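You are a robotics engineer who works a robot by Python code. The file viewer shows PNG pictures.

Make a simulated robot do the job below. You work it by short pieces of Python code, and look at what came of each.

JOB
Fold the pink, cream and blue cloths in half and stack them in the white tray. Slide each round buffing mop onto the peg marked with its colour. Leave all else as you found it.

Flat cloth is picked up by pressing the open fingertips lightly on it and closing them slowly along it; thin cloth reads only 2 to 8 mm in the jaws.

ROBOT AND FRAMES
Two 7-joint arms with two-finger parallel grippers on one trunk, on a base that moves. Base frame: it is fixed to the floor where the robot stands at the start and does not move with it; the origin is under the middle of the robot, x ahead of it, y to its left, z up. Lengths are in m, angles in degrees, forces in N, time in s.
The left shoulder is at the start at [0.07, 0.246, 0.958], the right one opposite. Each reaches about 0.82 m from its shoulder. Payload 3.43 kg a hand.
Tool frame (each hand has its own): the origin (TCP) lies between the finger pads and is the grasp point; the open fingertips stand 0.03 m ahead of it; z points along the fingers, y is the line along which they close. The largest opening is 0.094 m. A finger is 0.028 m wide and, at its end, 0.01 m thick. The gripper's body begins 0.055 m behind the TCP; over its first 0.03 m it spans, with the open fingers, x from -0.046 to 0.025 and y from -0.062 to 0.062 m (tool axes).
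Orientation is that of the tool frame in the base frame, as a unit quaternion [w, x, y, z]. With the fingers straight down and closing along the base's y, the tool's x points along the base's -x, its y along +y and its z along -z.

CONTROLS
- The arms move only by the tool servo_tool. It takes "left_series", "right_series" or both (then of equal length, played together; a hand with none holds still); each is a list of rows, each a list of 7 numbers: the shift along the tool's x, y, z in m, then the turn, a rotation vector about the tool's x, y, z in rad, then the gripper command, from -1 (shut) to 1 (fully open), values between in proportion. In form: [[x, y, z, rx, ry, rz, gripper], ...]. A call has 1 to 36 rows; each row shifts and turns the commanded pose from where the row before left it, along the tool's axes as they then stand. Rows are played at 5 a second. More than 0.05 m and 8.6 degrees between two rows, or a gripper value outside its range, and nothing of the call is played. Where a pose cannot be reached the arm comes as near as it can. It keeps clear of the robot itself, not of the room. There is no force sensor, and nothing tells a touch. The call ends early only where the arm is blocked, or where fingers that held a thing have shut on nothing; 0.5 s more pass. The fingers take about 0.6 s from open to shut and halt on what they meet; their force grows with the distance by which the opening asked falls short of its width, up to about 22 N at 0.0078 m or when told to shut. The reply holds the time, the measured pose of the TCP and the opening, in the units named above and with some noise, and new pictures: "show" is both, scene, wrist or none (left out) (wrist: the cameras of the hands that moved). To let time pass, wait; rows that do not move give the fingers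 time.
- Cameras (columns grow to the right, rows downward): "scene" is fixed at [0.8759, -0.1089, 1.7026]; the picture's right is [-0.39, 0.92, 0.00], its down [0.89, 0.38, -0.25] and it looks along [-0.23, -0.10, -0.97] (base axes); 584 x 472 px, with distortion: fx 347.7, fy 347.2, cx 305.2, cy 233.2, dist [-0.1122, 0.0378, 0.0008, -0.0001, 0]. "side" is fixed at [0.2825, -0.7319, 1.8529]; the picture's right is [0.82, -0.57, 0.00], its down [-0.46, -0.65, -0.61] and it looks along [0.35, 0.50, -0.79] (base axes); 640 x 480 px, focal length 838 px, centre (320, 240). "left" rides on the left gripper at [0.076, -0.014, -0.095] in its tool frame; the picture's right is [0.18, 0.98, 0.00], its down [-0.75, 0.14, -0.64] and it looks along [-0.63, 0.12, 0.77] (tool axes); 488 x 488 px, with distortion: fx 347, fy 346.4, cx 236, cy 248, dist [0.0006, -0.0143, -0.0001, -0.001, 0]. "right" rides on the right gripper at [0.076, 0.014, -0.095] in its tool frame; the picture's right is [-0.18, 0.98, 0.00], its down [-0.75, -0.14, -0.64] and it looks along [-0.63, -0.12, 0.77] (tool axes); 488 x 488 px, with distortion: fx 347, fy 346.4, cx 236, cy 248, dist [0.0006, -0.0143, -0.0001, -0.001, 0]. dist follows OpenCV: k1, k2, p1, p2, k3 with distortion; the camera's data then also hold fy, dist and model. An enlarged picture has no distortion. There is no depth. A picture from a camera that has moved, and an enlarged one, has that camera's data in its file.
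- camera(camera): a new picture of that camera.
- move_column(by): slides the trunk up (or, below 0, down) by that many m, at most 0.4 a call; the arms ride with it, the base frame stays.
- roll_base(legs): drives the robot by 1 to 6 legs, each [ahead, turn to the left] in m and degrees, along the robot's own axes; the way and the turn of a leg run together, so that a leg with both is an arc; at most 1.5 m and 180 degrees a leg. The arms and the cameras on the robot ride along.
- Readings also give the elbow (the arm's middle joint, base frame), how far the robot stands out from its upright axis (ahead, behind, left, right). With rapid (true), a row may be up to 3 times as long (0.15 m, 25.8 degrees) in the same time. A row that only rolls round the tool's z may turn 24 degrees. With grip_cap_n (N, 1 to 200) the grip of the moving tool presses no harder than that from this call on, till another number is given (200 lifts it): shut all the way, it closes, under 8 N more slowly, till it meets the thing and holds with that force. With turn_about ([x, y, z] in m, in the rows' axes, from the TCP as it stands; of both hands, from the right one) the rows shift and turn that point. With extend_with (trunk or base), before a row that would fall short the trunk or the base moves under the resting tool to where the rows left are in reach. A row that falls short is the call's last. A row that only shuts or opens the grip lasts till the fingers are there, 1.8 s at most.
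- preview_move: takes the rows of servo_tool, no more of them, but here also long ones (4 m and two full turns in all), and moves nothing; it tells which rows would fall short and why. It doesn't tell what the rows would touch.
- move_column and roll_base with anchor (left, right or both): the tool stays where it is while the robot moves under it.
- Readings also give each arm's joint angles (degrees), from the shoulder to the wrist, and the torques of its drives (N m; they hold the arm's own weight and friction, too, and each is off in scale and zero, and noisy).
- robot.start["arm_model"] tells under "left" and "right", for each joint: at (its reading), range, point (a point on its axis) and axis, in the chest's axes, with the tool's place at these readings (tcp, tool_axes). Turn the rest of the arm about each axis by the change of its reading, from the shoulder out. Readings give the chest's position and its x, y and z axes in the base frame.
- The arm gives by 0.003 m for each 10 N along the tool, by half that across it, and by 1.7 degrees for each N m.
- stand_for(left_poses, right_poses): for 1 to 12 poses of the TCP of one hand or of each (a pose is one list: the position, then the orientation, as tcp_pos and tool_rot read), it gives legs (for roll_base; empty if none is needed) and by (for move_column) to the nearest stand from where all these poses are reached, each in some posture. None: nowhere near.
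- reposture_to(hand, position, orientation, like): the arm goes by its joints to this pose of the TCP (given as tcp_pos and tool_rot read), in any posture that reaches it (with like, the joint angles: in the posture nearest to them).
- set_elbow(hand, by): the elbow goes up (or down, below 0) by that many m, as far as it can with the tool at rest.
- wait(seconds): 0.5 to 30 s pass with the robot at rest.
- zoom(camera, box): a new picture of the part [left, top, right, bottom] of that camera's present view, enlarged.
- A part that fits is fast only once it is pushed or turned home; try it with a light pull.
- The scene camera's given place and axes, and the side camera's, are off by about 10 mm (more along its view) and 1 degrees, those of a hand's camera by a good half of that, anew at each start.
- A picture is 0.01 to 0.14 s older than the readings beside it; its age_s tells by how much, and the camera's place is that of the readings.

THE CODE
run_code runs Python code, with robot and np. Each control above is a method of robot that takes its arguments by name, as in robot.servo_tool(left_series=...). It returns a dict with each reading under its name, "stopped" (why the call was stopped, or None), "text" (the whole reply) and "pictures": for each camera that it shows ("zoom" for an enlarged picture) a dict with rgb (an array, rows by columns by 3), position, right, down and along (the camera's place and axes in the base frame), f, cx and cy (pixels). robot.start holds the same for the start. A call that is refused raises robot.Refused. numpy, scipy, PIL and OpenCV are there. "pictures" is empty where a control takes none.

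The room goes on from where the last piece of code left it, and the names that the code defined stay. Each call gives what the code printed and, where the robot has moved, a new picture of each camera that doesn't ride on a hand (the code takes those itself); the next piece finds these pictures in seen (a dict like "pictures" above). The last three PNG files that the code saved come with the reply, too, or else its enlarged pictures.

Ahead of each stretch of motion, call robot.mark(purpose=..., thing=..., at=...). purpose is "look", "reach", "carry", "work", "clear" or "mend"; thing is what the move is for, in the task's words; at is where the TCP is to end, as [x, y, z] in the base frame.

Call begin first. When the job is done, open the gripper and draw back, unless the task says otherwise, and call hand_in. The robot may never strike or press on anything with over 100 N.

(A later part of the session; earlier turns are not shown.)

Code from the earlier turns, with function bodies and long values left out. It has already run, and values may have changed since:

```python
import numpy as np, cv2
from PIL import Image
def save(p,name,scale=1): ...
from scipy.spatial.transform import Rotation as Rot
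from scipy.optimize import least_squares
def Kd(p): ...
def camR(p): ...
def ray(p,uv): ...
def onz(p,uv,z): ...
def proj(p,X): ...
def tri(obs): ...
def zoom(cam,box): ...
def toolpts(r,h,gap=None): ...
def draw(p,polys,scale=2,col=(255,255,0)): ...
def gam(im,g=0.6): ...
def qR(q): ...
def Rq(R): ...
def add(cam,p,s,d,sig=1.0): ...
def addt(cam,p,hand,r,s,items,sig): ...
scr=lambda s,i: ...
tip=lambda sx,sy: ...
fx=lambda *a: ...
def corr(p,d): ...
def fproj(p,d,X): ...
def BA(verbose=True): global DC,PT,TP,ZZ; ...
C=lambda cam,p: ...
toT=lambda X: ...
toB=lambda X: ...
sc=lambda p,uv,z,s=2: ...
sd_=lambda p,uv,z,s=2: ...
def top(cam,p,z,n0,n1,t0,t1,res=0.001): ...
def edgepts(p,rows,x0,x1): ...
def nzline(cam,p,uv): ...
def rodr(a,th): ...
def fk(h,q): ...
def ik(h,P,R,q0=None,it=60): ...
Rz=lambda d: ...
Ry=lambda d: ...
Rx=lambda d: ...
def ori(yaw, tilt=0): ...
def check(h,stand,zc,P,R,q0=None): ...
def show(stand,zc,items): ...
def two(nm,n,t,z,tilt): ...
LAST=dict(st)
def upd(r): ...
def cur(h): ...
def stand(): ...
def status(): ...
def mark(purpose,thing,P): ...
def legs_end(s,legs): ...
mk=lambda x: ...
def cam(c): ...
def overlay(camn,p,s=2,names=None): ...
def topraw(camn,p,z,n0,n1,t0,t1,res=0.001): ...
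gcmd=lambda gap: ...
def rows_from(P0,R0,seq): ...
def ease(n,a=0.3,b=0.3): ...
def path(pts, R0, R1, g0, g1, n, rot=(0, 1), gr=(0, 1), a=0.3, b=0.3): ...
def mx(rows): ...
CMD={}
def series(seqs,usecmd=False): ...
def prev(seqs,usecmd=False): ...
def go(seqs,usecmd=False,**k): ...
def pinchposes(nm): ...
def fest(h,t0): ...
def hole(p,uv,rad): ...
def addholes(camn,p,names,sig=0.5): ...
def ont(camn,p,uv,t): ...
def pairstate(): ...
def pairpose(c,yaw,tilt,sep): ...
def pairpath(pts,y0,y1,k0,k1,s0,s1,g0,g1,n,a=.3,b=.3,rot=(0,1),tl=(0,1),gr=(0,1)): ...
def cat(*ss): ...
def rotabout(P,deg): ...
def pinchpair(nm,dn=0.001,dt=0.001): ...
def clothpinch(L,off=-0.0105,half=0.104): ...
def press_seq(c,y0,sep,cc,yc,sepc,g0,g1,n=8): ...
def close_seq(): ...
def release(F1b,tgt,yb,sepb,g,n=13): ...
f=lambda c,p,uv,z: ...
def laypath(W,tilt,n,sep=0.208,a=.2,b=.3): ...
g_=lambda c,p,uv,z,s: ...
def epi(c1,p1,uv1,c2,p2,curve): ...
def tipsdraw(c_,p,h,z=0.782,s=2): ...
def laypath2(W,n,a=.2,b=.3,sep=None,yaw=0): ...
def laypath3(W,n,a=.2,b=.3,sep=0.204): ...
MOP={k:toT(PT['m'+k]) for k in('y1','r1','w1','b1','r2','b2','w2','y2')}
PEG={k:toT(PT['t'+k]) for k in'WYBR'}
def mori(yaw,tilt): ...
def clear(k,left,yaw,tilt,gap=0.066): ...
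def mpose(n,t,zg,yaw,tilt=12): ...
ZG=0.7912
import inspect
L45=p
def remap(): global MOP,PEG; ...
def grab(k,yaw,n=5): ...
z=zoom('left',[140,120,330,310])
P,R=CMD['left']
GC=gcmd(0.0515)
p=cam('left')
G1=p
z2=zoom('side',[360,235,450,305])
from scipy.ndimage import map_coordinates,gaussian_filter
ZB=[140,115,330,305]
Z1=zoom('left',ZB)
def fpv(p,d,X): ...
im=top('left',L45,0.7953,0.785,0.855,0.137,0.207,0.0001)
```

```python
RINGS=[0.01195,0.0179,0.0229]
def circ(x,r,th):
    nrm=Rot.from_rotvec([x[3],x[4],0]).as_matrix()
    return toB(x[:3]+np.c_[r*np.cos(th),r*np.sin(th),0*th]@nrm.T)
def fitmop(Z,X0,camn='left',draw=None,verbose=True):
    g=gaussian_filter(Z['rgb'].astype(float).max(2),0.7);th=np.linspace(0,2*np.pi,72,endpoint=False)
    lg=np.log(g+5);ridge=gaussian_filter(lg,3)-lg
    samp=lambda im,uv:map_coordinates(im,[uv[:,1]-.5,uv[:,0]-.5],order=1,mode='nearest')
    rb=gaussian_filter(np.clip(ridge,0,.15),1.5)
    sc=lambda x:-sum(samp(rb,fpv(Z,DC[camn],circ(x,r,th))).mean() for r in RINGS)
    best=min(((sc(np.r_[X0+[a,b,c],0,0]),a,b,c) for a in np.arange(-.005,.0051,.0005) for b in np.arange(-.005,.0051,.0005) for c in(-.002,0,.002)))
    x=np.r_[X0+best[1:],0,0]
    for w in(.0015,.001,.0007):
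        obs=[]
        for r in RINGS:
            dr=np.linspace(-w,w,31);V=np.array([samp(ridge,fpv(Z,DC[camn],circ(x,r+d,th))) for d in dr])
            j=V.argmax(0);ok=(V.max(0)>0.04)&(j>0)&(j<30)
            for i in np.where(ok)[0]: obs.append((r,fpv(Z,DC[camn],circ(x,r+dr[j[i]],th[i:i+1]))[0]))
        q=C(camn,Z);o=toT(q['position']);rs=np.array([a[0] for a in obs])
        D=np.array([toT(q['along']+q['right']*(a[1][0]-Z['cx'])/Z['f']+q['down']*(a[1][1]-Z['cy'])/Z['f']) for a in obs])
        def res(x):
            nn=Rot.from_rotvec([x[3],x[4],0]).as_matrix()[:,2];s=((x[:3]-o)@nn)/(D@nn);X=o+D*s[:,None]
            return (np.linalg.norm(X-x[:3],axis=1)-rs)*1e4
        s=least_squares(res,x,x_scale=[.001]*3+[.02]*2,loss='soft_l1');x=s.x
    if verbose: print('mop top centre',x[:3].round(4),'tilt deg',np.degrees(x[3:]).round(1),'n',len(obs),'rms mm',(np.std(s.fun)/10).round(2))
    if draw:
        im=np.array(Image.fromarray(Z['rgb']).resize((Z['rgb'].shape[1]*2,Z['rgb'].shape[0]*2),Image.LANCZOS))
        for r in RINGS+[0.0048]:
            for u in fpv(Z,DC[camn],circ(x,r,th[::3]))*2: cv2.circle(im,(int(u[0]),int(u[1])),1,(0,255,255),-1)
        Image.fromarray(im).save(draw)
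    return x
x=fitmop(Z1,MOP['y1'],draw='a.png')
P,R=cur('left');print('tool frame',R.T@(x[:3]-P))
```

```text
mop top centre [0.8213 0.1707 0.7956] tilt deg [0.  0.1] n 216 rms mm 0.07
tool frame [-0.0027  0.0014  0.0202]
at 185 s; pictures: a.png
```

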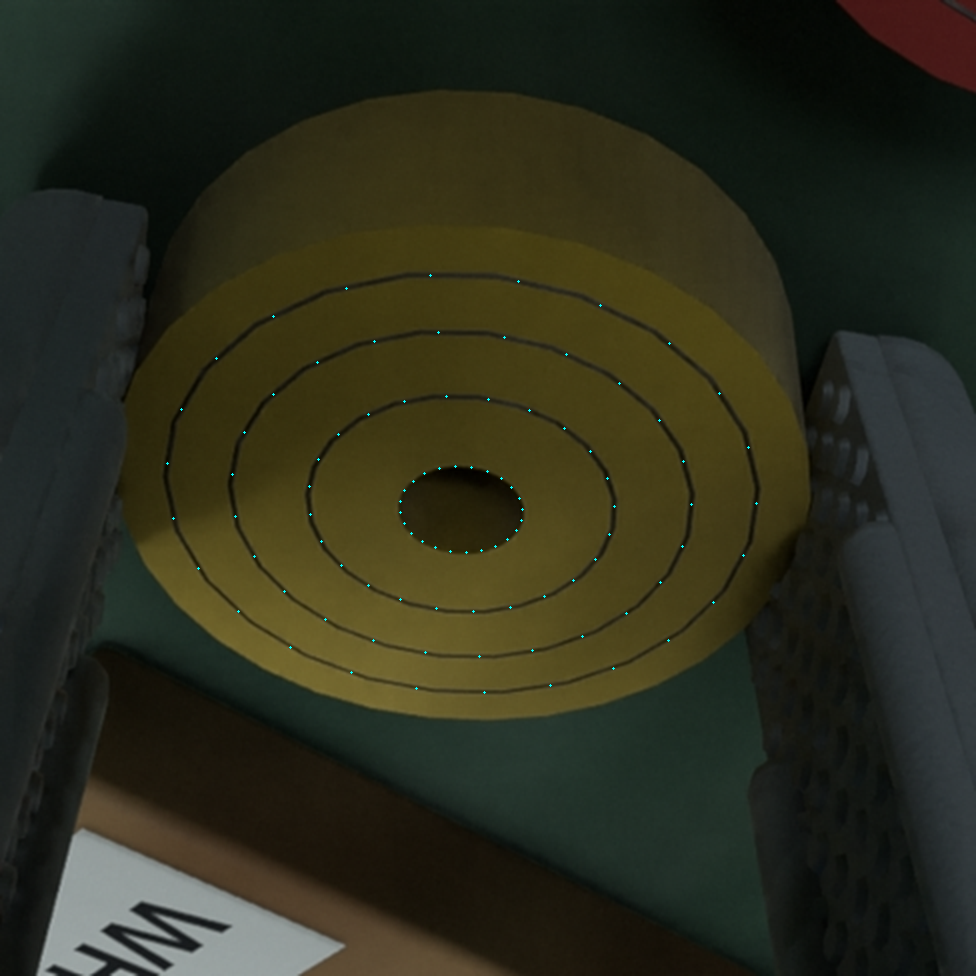

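```python
def over(peg,h,ztop,yaw=-60):
    R=mori(yaw,12);return np.array([PEG[peg][0],PEG[peg][1],ztop])-R@h,R
def pegclear(seq,h,P0=None):
    pts=[s[0]+s[1]@h for s in seq];pts=np.array(pts);u=np.linspace(0,len(pts)-1,200)
    Q=np.array([np.interp(u,np.arange(len(pts)),pts[:,i]) for i in range(3)]).T
    out={}
    for k,X in PEG.items():
        m=np.linalg.norm(Q[:,:2]-X[:2],axis=1)<0.05
        if m.any(): out[k]=round(float((Q[m,2]-0.0157-X[2]).min()),4)
    return out
ZH=0.8465+0.008+0.0157
def carry(peg,h,n,up=0.125):
    P0,R0=CMD['left'];P,R=over(peg,h,ZH)
    a=P0+[0,0,up];b=P+[0,0,0.022];b[:2]+= (P0-P)[:2]*0.15
    return path([P0,a,b,P],R0,R,GC,GC,n,rot=(0.2,0.85))
H=R.T@(x[:3]-P)
seq=carry('Y',H,11);print(pegclear(seq,H));print(np.array([s[0] for s in seq]).round(3));prev({'left':seq},True)
mark('carry','yellow buffing mop',over('Y',H,0.7972+0.0157+0.001)[0])
go({'left':seq},True)
p=cam('left');Image.fromarray(overlay('left',p,2)).save('a.png')
Z=zoom('left',ZB);P,R=cur('left');x=fitmop(Z,P+R@H,draw='b.png');print(R.T@(x[:3]-P),x[:3]-PEG['Y'])
```

```text
{'W': 0.0184, 'Y': 0.008}
[[0.817 0.176 0.819]
 [0.818 0.175 0.832]
 [0.82  0.171 0.854]
 [0.825 0.157 0.879]
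 [0.835 0.136 0.897]
 [0.846 0.11  0.907]
 [0.857 0.083 0.908]
 [0.869 0.057 0.905]
 [0.878 0.037 0.898]
 [0.882 0.026 0.892]
 [0.884 0.023 0.889]]
{'left_series': (np.float64(0.0295), np.float64(0.0), 11)}
every row is in reach
left at [0.883  0.0224 0.8905] err mm [-0.8 -0.3  1.1] deg [ 0.26 -0.04 -0.08] gap 0.0529 tq [12.62, -3.25, 11.85, -3.78, 0.04, -0.09, -0.19]
mop top centre [0.8874 0.0175 0.8714] tilt deg [ 0.3 -0.3] n 216 rms mm 0.12
[-0.0024  0.0013  0.02  ] [-0.0011  0.0001  0.0249]
at 188 s; pictures: scene, side, a.png, b.png
```

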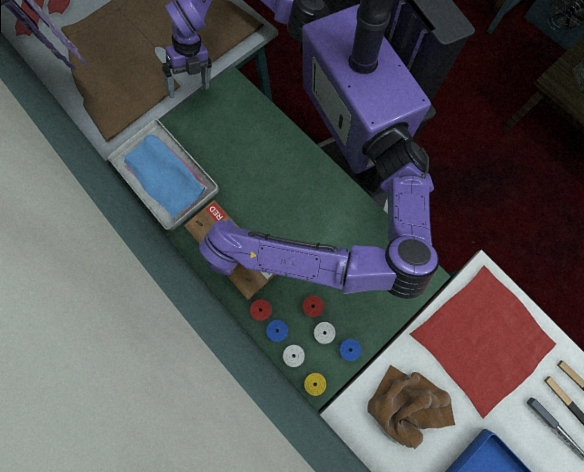

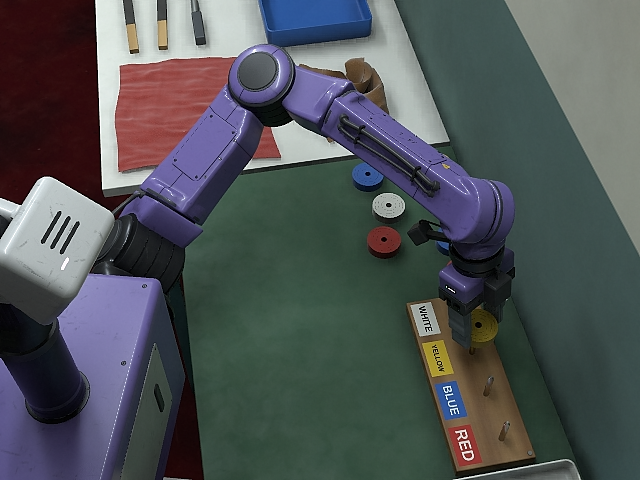

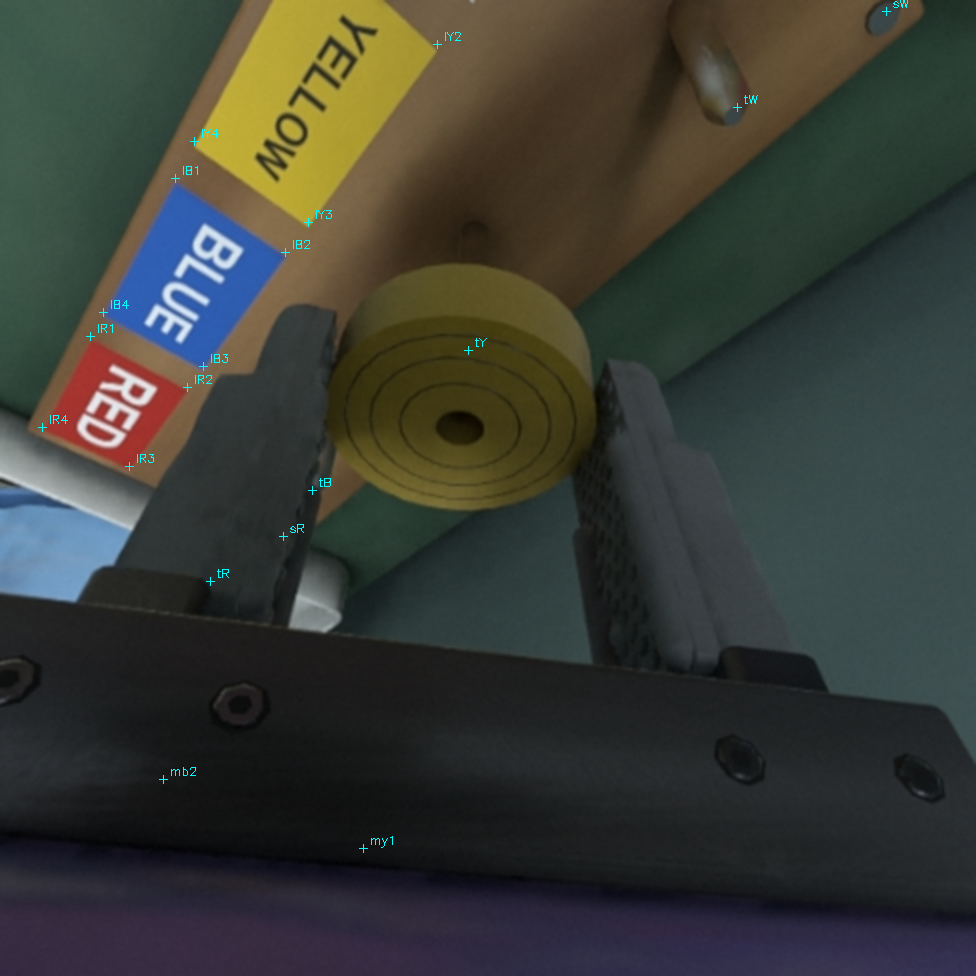

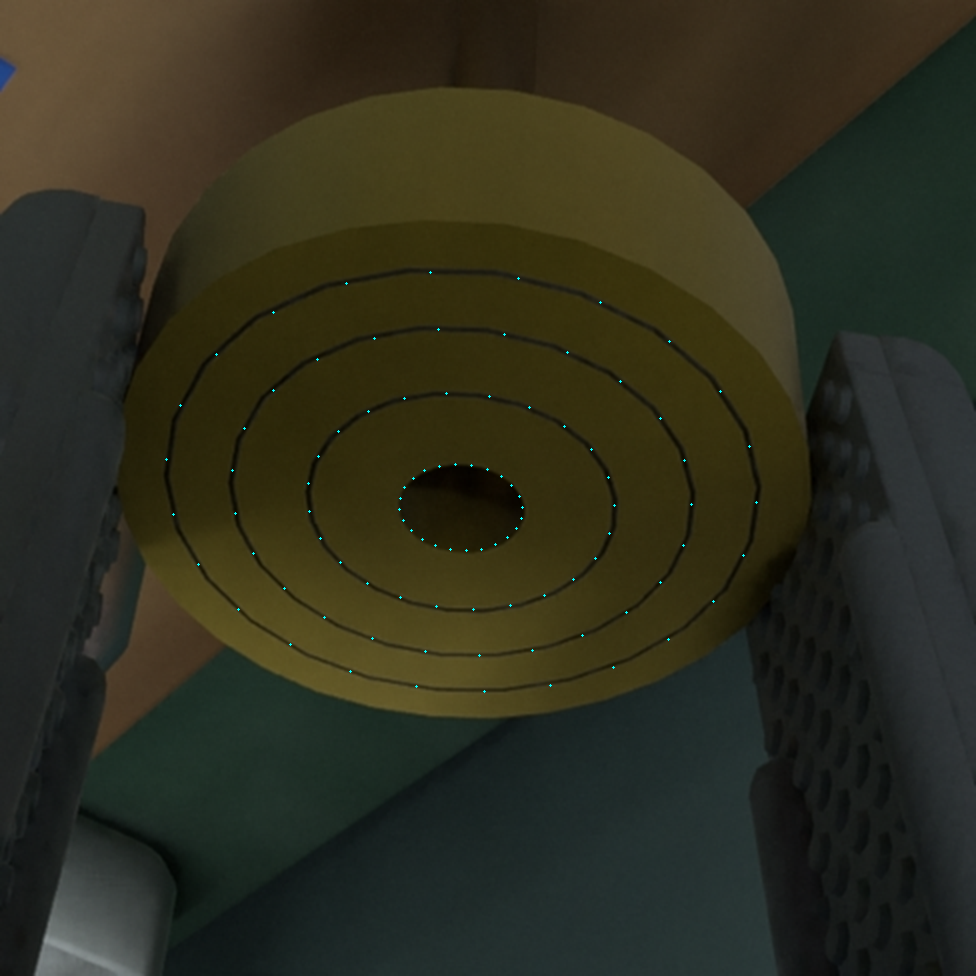

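```python
L46=p
Za=zoom('left',[200,0,460,260]);Zb=zoom('left',[0,0,250,250]);Zs=zoom('side',[440,290,540,390])
def ov2(camn,Z,extra={},s=2,g=0.7):
    q=dict(Z);q['rgb']=(255*(Z['rgb']/255.)**g).astype(np.uint8);im=overlay(camn,q,s)
    for k,X in extra.items():
        for u in fpv(Z,DC[camn],np.atleast_2d(X))*s: cv2.circle(im,(int(u[0]),int(u[1])),1,(255,0,255),-1)
    return im
th=np.linspace(0,2*np.pi,16,endpoint=False)
def pegc(k,z): return circ(np.r_[PEG[k][:2],z,0,0],0.004,th)
ex={k+str(z):pegc(k,z) for k in PEG for z in(0.7968,0.8435)};ex['hole']=circ(x,0.0048,th)
Image.fromarray(ov2('left',Za,ex)).save('a.png');Image.fromarray(ov2('left',Zb,ex)).save('b.png');Image.fromarray(ov2('side',Zs,ex)).save('c.png')
```

```text
at 188 s; pictures: a.png, b.png, c.png
```

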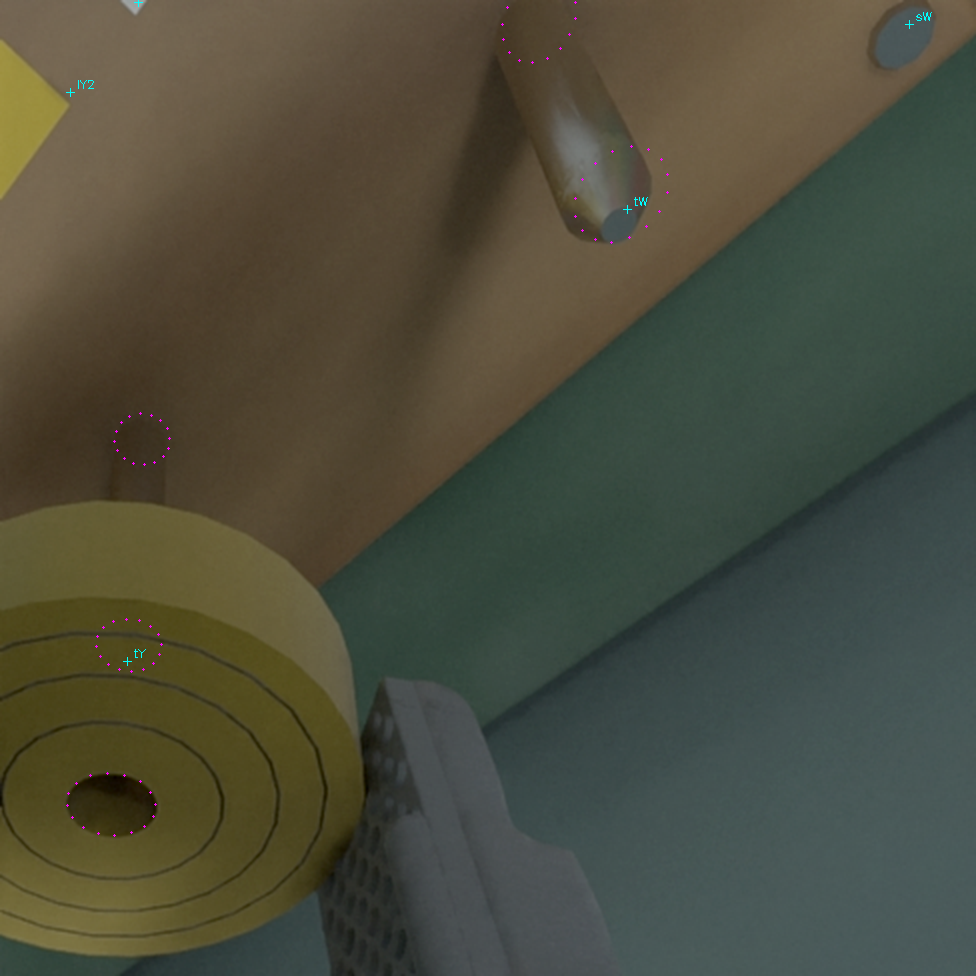

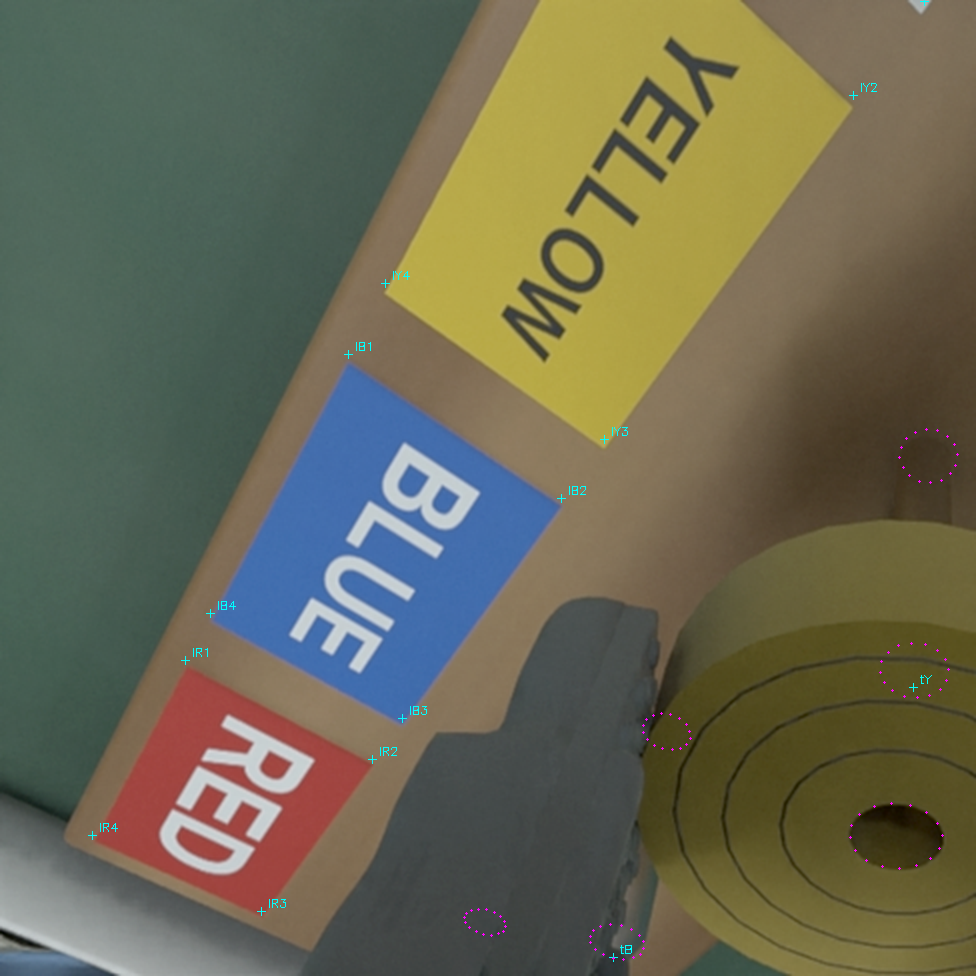

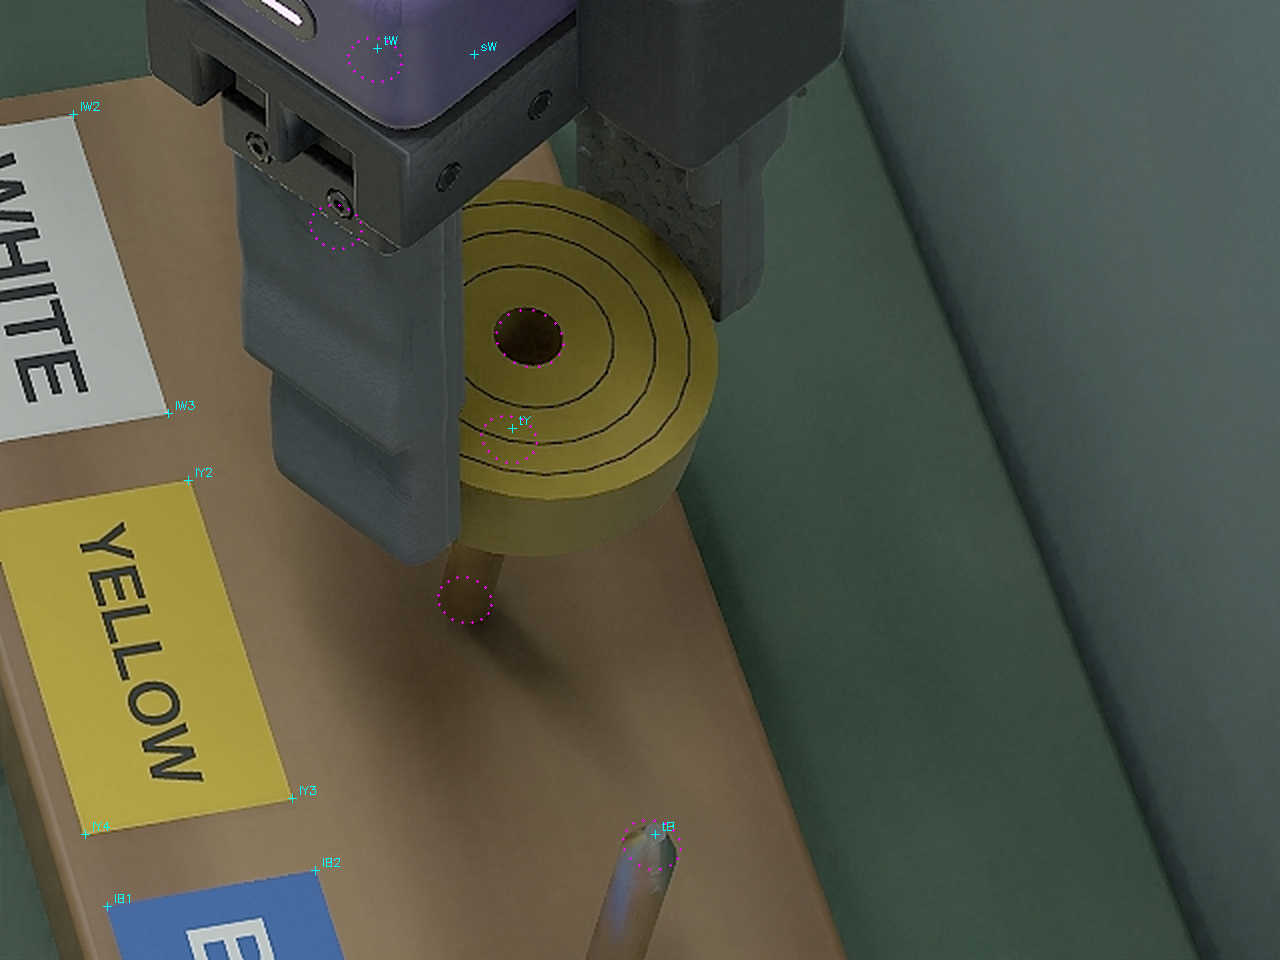

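```python
def local(obs,verbose=True):
    # obs: (pic,name,uv); returns camera correction d (6) for this pose
    def res(d):
        return np.r_[np.concatenate([(fproj(p,d,PT[k])-uv)/0.7 for p,k,uv in obs]),(d-DC['left'])/([.002]*3+[.006]*3)]
    s=least_squares(res,DC['left'],x_scale=.01,loss='soft_l1')
    if verbose: print('d',((s.x-DC['left'])[:3]*1000).round(2),np.degrees(s.x-DC['left'])[3:].round(2),'res',(s.fun[:-6]*.7).round(1))
    return s.x
oa={'lY2':(69,103),'sW':(902,38),'tW':(619,225),'lW3':(136,14)}
ob={'lY2':(853,106),'lY3':(605,448),'lY4':(385,293),'lB1':(349,363),'lB2':(562,505),'lB3':(403,723),'lB4':(211,621),'lR1':(186,667),'lR2':(373,763),'lR3':(263,913),'lR4':(93,839),'lW3':(921,13)}
obs=[(Za,k,np.array(v)/2) for k,v in oa.items()]+[(Zb,k,np.array(v)/2) for k,v in ob.items()]
DC['loc']=local(obs)
xl=fitmop(Z,x[:3],'loc');print('hole - peg',(xl[:3]-PEG['Y'])*1000)
print('side',fproj(Zs,DC['side'],toB(xl[:3]))*2)
xs=fitmop(Zs,x[:3],'side');print((xs[:3]-PEG['Y'])*1000)
```

```text
d [ 0.29 -0.99 -1.02] [-0.09  0.01 -0.01] res [-0.4  0.5  0.  -0.6  0.7 -0.1  0.   0.4 -0.8  0.3 -0.6 -0.5  0.2 -0.1 -0.  -0.4 -0.5  0.1 -0.2 -0.2  0.2 -0.9  0.4 -0.6  0.1  0.3 -0.5  0.8  0.5  0.2  0.5
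  0.4]
mop top centre [0.8868 0.0187 0.8714] tilt deg [ 0.2 -0.4] n 216 rms mm 0.12
hole - peg [-1.6296  1.2222 24.9362]
side [523.6944 332.5523]
mop top centre [0.8856 0.0149 0.8766] tilt deg [-0.2  0.2] n 168 rms mm 0.15
[-2.8044 -2.6072 30.1636]
at 188 s; pictures: none, as the robot has not moved
```

```python
def slide(dxy,zc):
    P0,R=CMD['left'];P1=P0+[dxy[0],dxy[1],0]
    zs=[P0[2]-.003,P0[2]-.007,P0[2]-.012,P0[2]-.018]
    rest=zs[-1]-zc;m=max(2,int(np.ceil(rest/0.009)))
    w=np.r_[np.ones(m-1),0.45];zs+=list(zs[-1]-rest*np.cumsum(w)/w.sum())
    seq=[]
    for i,z in enumerate(zs):
        P=(P0+P1)/2 if i==0 else P1.copy();P=P.copy();P[2]=z;seq.append((P,R,GC))
    return seq
ZC1=0.8142+0.018
seq=slide((0.0013,-0.0007),ZC1);print([round(s[0][2],4) for s in seq])
go({'left':seq},True)
Z=zoom('left',ZB);P,R=cur('left');x=fitmop(Z,P+R@H,draw='b.png');print(R.T@(x[:3]-P),x[:3]-PEG['Y'])
Zs=zoom('side',[430,290,530,390]);save(Zs,'c.png',1.5)
```

```text
[np.float64(0.8864), np.float64(0.8824), np.float64(0.8774), np.float64(0.8714), np.float64(0.8626), np.float64(0.8538), np.float64(0.845), np.float64(0.8362), np.float64(0.8322)]
left at [0.8848 0.0211 0.8329] err mm [-0.4 -0.9  0.7] deg [ 0.16 -0.01 -0.08] gap 0.0518 tq [12.68, -2.06, 11.58, -3.3, 0.05, -0.05, -0.16]
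mop top centre [0.8876 0.0172 0.8181] tilt deg [1.7 0.8] n 84 rms mm 0.31
[-0.0017  0.0005  0.0154] [-0.0008 -0.0003 -0.0283]
at 190 s; pictures: scene, side, b.png, c.png
```

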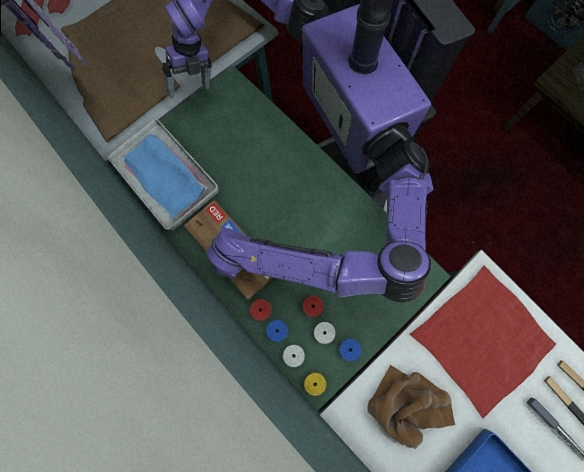

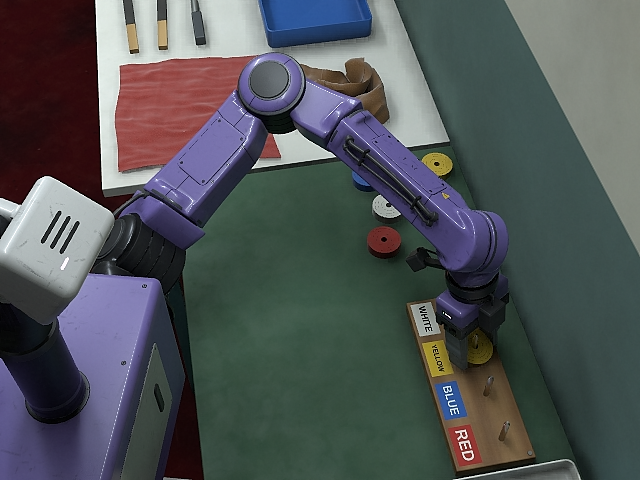

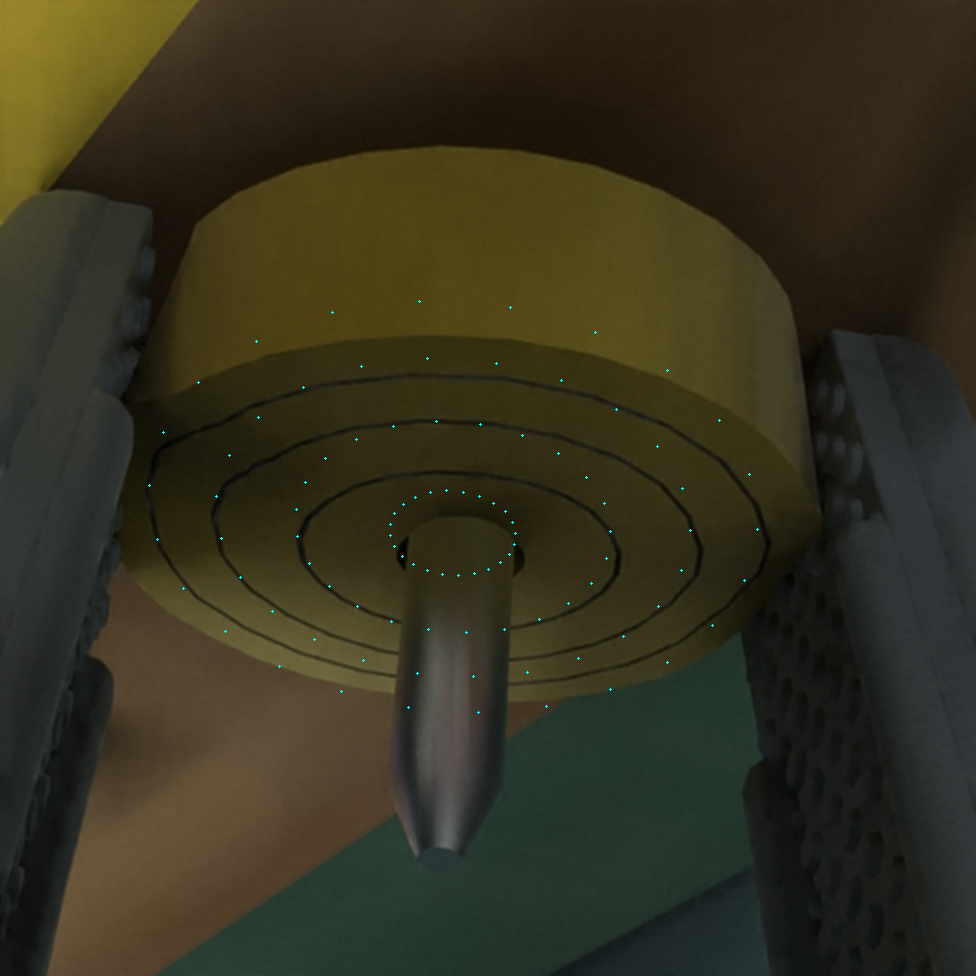

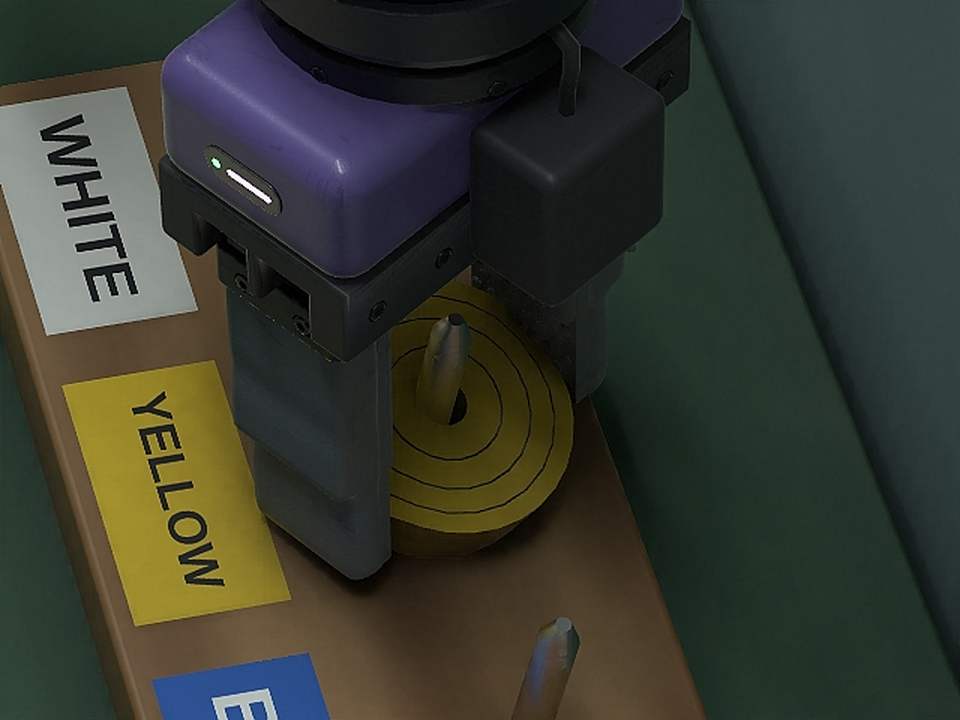

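```python
P,R=CMD['left'];GP=gcmd(0.066)
mark('clear','yellow buffing mop',P+[0,0,0.06])
go({'left':[(P,R,GP)]},True)
Z=zoom('left',ZB);P,R=cur('left');x=fitmop(Z,np.r_[PEG['Y'][:2],0.8135],draw='b.png');print(R.T@(x[:3]-P),x[:3]-PEG['Y'])
Zs=zoom('side',[430,290,530,390]);save(Zs,'c.png',1.5)
```

```text
left at [0.8848 0.0211 0.8327] err mm [-0.4 -0.9  0.5] deg [ 0.16 -0.01 -0.08] gap 0.0658 tq [12.89, -2.89, 11.47, -3.63, 0.08, -0.15, -0.13]
mop top centre [0.8877 0.0179 0.8136] tilt deg [0.1 0.1] n 199 rms mm 0.07
[-0.0003  0.0009  0.0196] [-0.0007  0.0004 -0.0329]
at 190 s; pictures: scene, side, b.png, c.png
```

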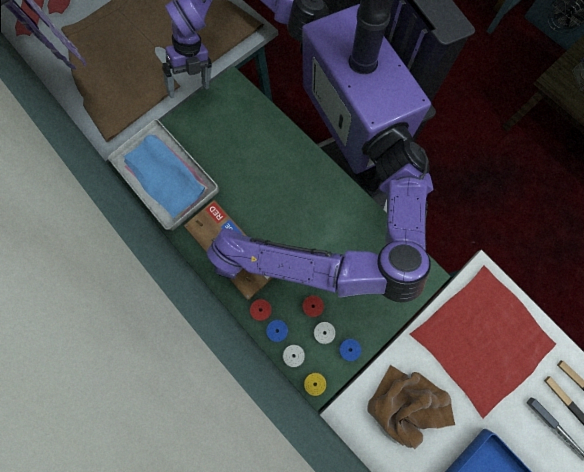

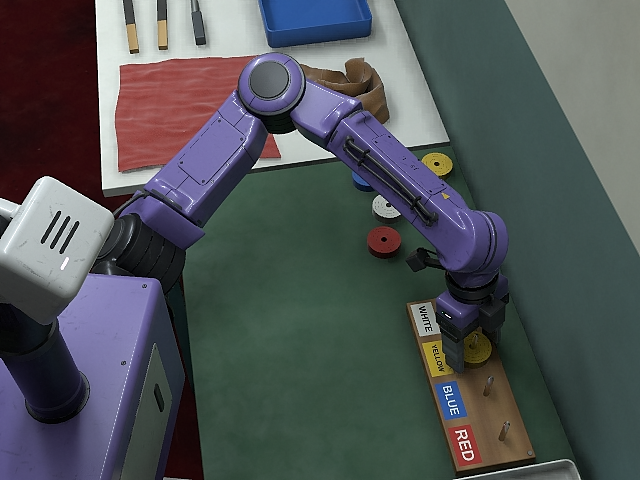

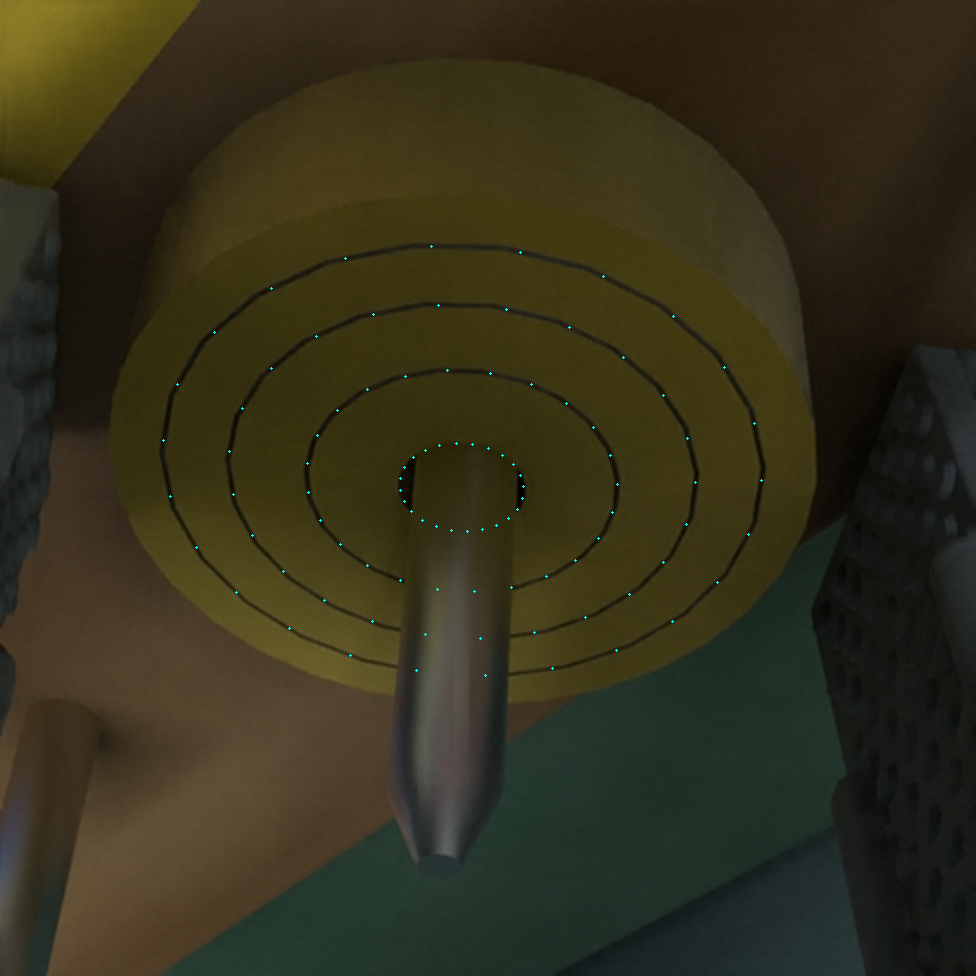

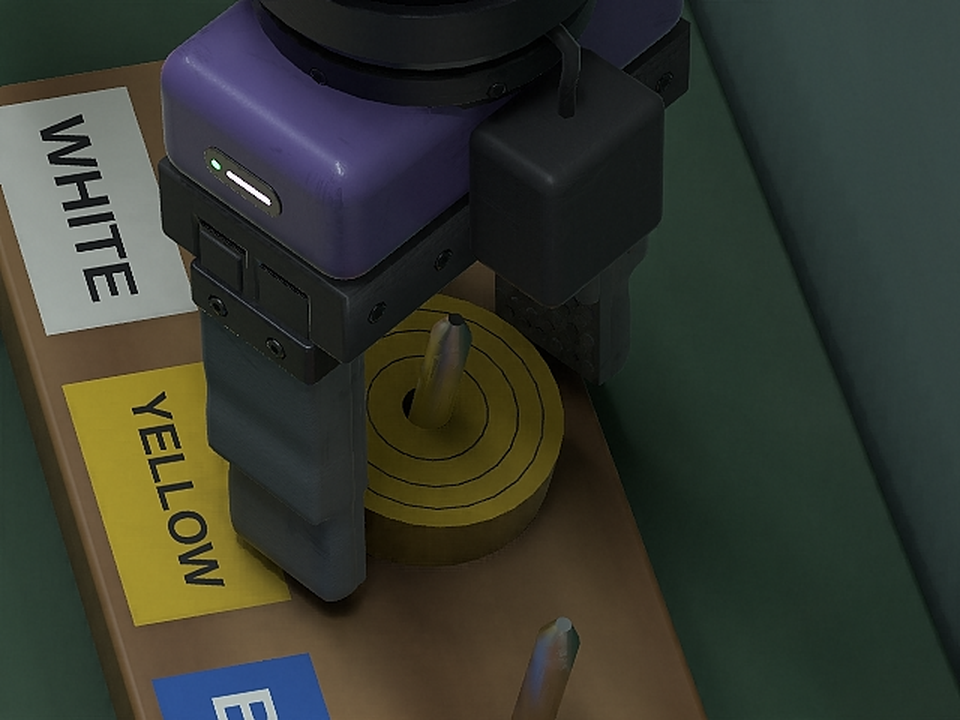

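```python
for zt in(0.8465,0.847,0.8475): print(zt,g_('left',Z,(439,866),zt,2)-PEG['Y'])
Zt=zoom('left',[205,255,255,305]);Image.fromarray(ov2('left',Zt,{'a':circ(np.r_[PEG['Y'],0,0],0.0017,th)})).save('a.png')
ex={k+str(z):pegc(k,z) for k in PEG for z in(0.7975,0.8136,0.840)}
Image.fromarray(ov2('left',Z,ex)).save('b.png')
p=cam('left');L47=p;Image.fromarray(ov2('left',p,ex)).save('c.png')
```

```text
0.8465 [ 0.001  -0.0014  0.    ]
0.847 [ 0.0005 -0.0008  0.0005]
0.8475 [ 0.0001 -0.0002  0.001 ]
at 190 s; pictures: a.png, b.png, c.png
```

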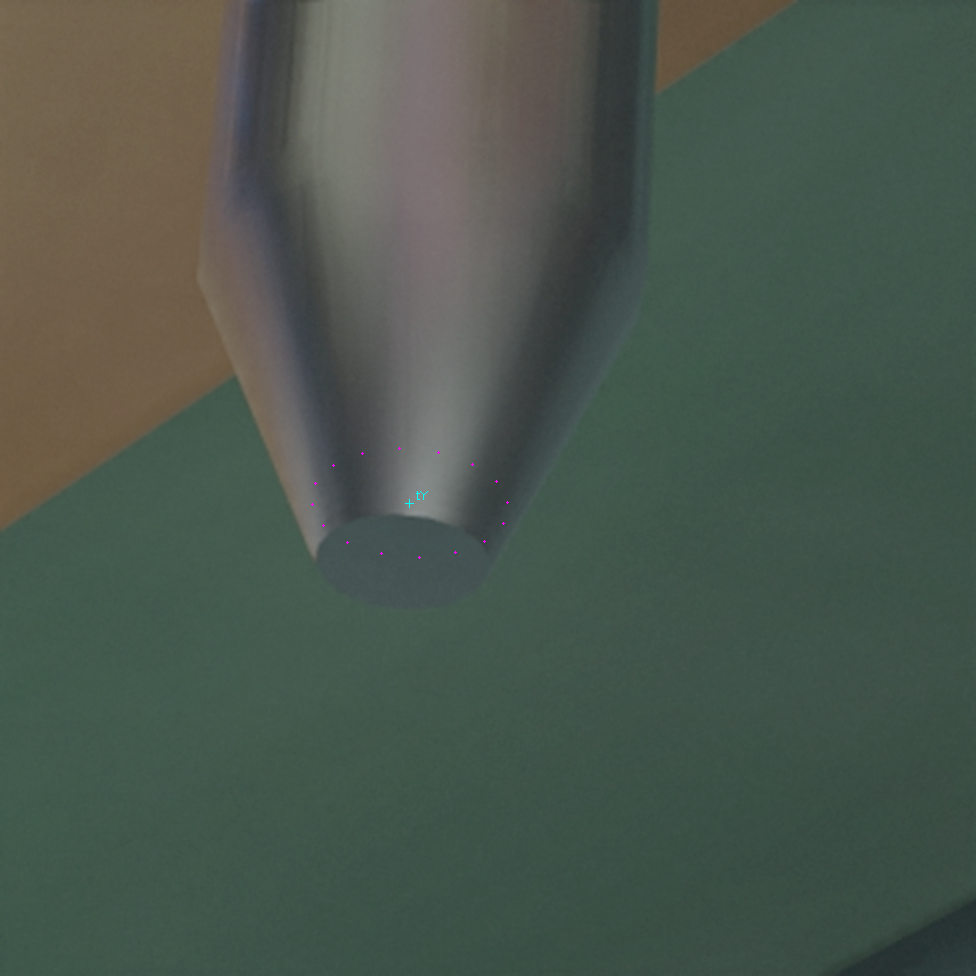

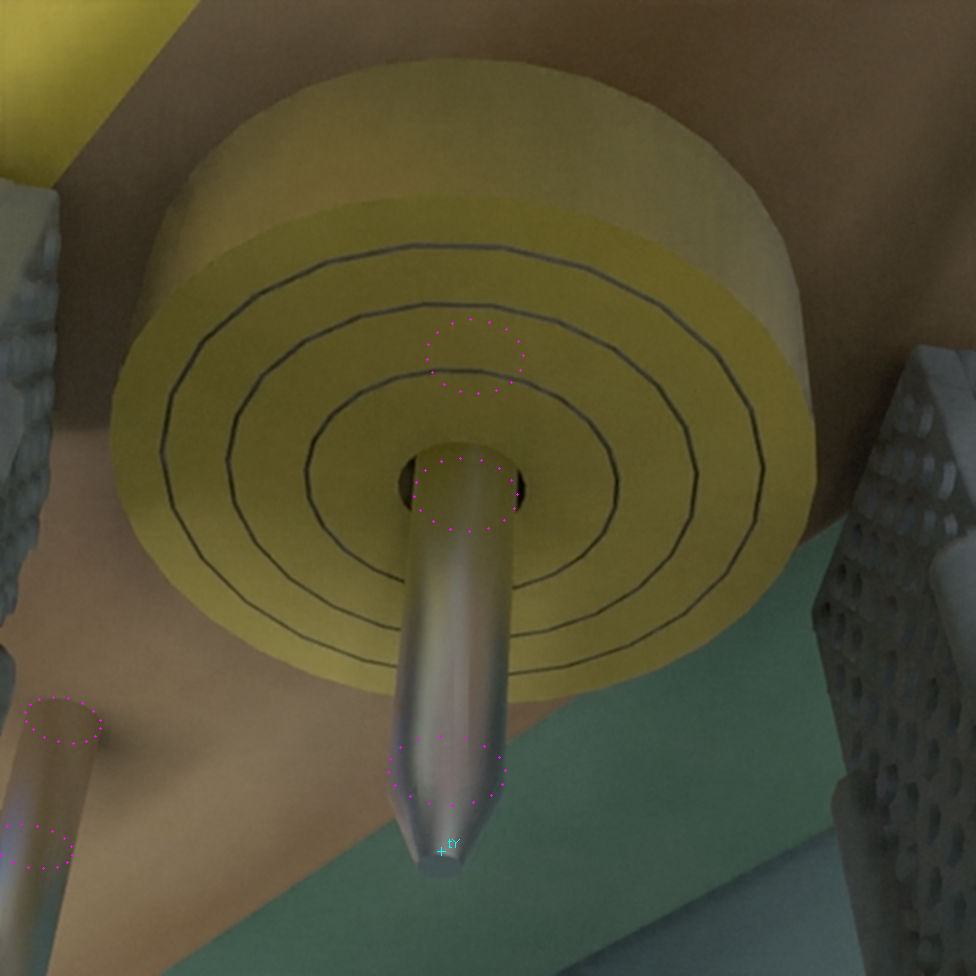

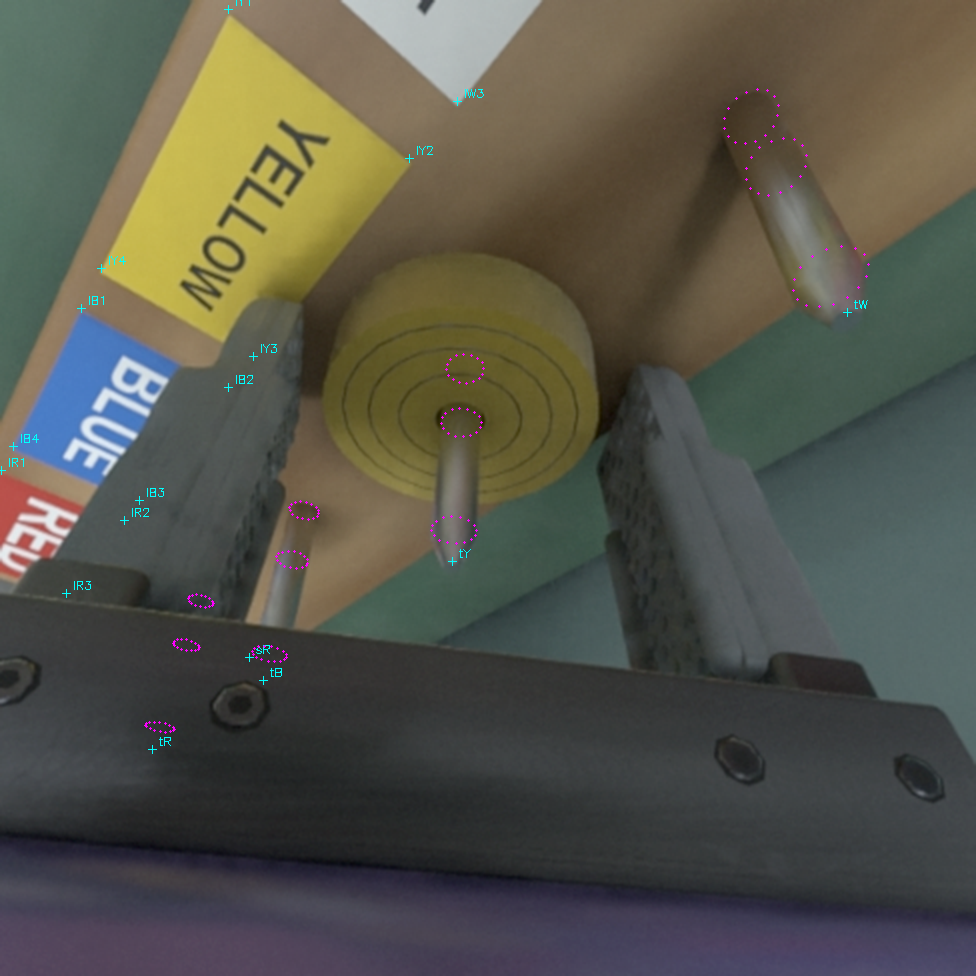

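```python
for k in PEG: PEG[k][2]=0.8475
ZH=0.8475+0.007+0.0157
def bez(pts,n=200):
    pts=np.array(pts,float);u=np.linspace(0,1,n);B=pts[None].repeat(n,0)
    while B.shape[1]>1: B=B[:,:-1]*(1-u)[:,None,None]+B[:,1:]*u[:,None,None]
    return B[:,0]
def flow(B,R0,R1,g0,g1,vmax=0.04,a0=0.012,a1=0.007,rot=(0.2,0.75)):
    L=np.r_[0,np.cumsum(np.linalg.norm(np.diff(B,axis=0),axis=1)+1e-9)];S=np.linspace(0,L[-1],2001)
    sm=(S[1:]+S[:-1])/2;v=np.minimum(vmax,np.minimum(np.sqrt(2*a0*sm),np.sqrt(2*a1*(L[-1]-sm))));T=np.r_[0,np.cumsum(np.diff(S)/v)]
    n=int(np.ceil(T[-1]));ss=np.interp(np.arange(1,n+1)*T[-1]/n,T,S);rv=Rot.from_matrix(R0.T@R1).as_rotvec();seq=[]
    for s in ss:
        w=np.clip((s/L[-1]-rot[0])/(rot[1]-rot[0]),0,1)
        seq.append((np.array([np.interp(s,L,B[:,i]) for i in range(3)]),R0@Rot.from_rotvec(rv*w).as_matrix(),g0+(g1-g0)*w))
    return seq
UP=np.array([0,0,1.])
TERR=np.array([-0.0006,-0.0005,0])
def fingclear(seq,P0R0,gap=0.068):
    # lowest margin of the finger ends over peg tips when they are beside a peg
    Ps=[P0R0[0]]+[s[0] for s in seq];Rs=[P0R0[1]]+[s[1] for s in seq];out={}
    F=np.array([(x,s*y,z) for s in(-1,1) for x in(-.014,-.007,0,.007,.014) for y in(gap/2,gap/2+.006,gap/2+.012) for z in (0.03,)])
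    for i in range(len(seq)):
        for w in np.linspace(0,1,8):
            X=(Ps[i]*(1-w)+Ps[i+1]*w)+F@Rs[i if w<.5 else i+1].T
            for k,Q in PEG.items():
                d=np.hypot(np.maximum(0,np.linalg.norm(X[:,:2]-Q[:2],axis=1)-.004),np.maximum(0,X[:,2]-Q[2])).min();out[k]=min(out.get(k,1),round(float(d),4))
    return out
def toget(k,yaw,gap=0.067):
    P0,R0=CMD['left'];P,R=mpose(MOP[k][0],MOP[k][1],ZG,yaw);P=P-TERR
    A=P0.copy();A[2]=max(0.862,P0[2]+0.015);D=P+UP*0.028
    B=np.r_[[P0],bez([A,A+UP*0.065,D+UP*0.085,D]),[P]]
    seq=flow(B,R0,R,GP,gcmd(gap))
    print('peg clearance',fingclear(seq,CMD['left']))
    return seq+[(P,R,GC)]
seq=toget('r1',-75);print(np.array([s[0] for s in seq]).round(3));prev({'left':seq},True)
REM=['r1','w1','b1','r2','b2','w2','y2'];print(clear('r1',REM,-75,12,0.067))
```

```text
peg clearance {'W': 0.0199, 'Y': 0.0293, 'B': 0.0407, 'R': 0.1019}
[[0.885 0.022 0.838]
 [0.885 0.022 0.854]
 [0.883 0.028 0.879]
 [0.874 0.057 0.898]
 [0.862 0.092 0.906]
 [0.851 0.127 0.909]
 [0.839 0.163 0.906]
 [0.828 0.197 0.898]
 [0.818 0.227 0.883]
 [0.812 0.245 0.864]
 [0.81  0.251 0.843]
 [0.81  0.251 0.827]
 [0.81  0.251 0.818]
 [0.81  0.251 0.814]
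 [0.81  0.251 0.814]]
{'left_series': (np.float64(0.0374), np.float64(2.9), 15)}
every row is in reach
[0.0185 0.1077 0.1775 0.1167]
at 190 s; pictures: scene, side
```

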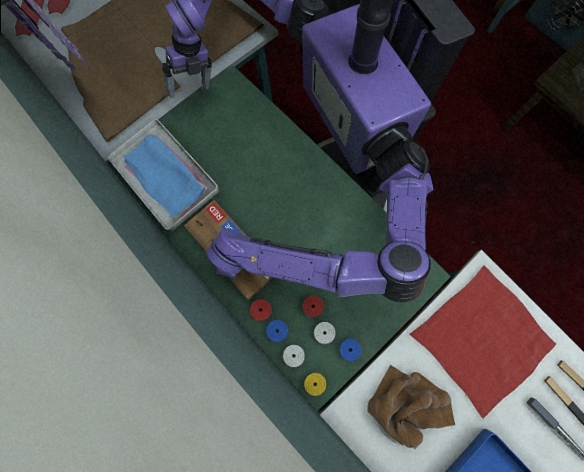

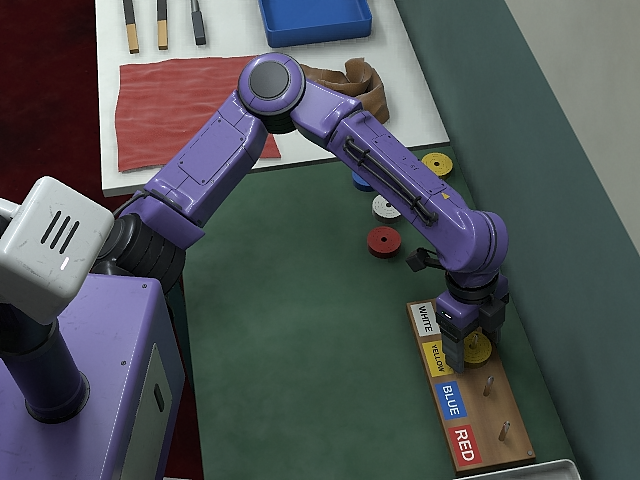

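```python
print(clear('r1',REM,-60,12,0.067))
yw=-60 if clear('r1',REM,-60,12,0.067)[0]>0.009 else -75
def fetch(k,yaw,name,gap=0.067):
    global H,x,Z
    seq=toget(k,yaw,gap);mark('reach',name,seq[-1][0]);go({'left':seq},True)
    Z=zoom('left',ZB);P,R=cur('left');x=fitmop(Z,MOP[k],draw='b.png');H=R.T@(x[:3]-P);print('H',H,'moved',x[:3]-MOP[k])
fetch('r1',yw,'red buffing mop')
```

```text
[0.0074 0.097  0.1681 0.1201]
peg clearance {'W': 0.0199, 'Y': 0.0293, 'B': 0.0407, 'R': 0.1019}
left at [0.8104 0.2507 0.8149] err mm [-0.1 -0.3  0.7] deg [-0.05 -0.02  0.15] gap 0.0498 tq [7.03, -7.7, 11.48, -0.11, 0.14, -0.07, -0.18]
mop top centre [0.8131 0.2389 0.796 ] tilt deg [-0.5  0.2] n 106 rms mm 0.32
H [-0.0079 -0.0005  0.021 ] moved [ 0.0019 -0.0069  0.0006]
at 194 s; pictures: scene, side, b.png
```

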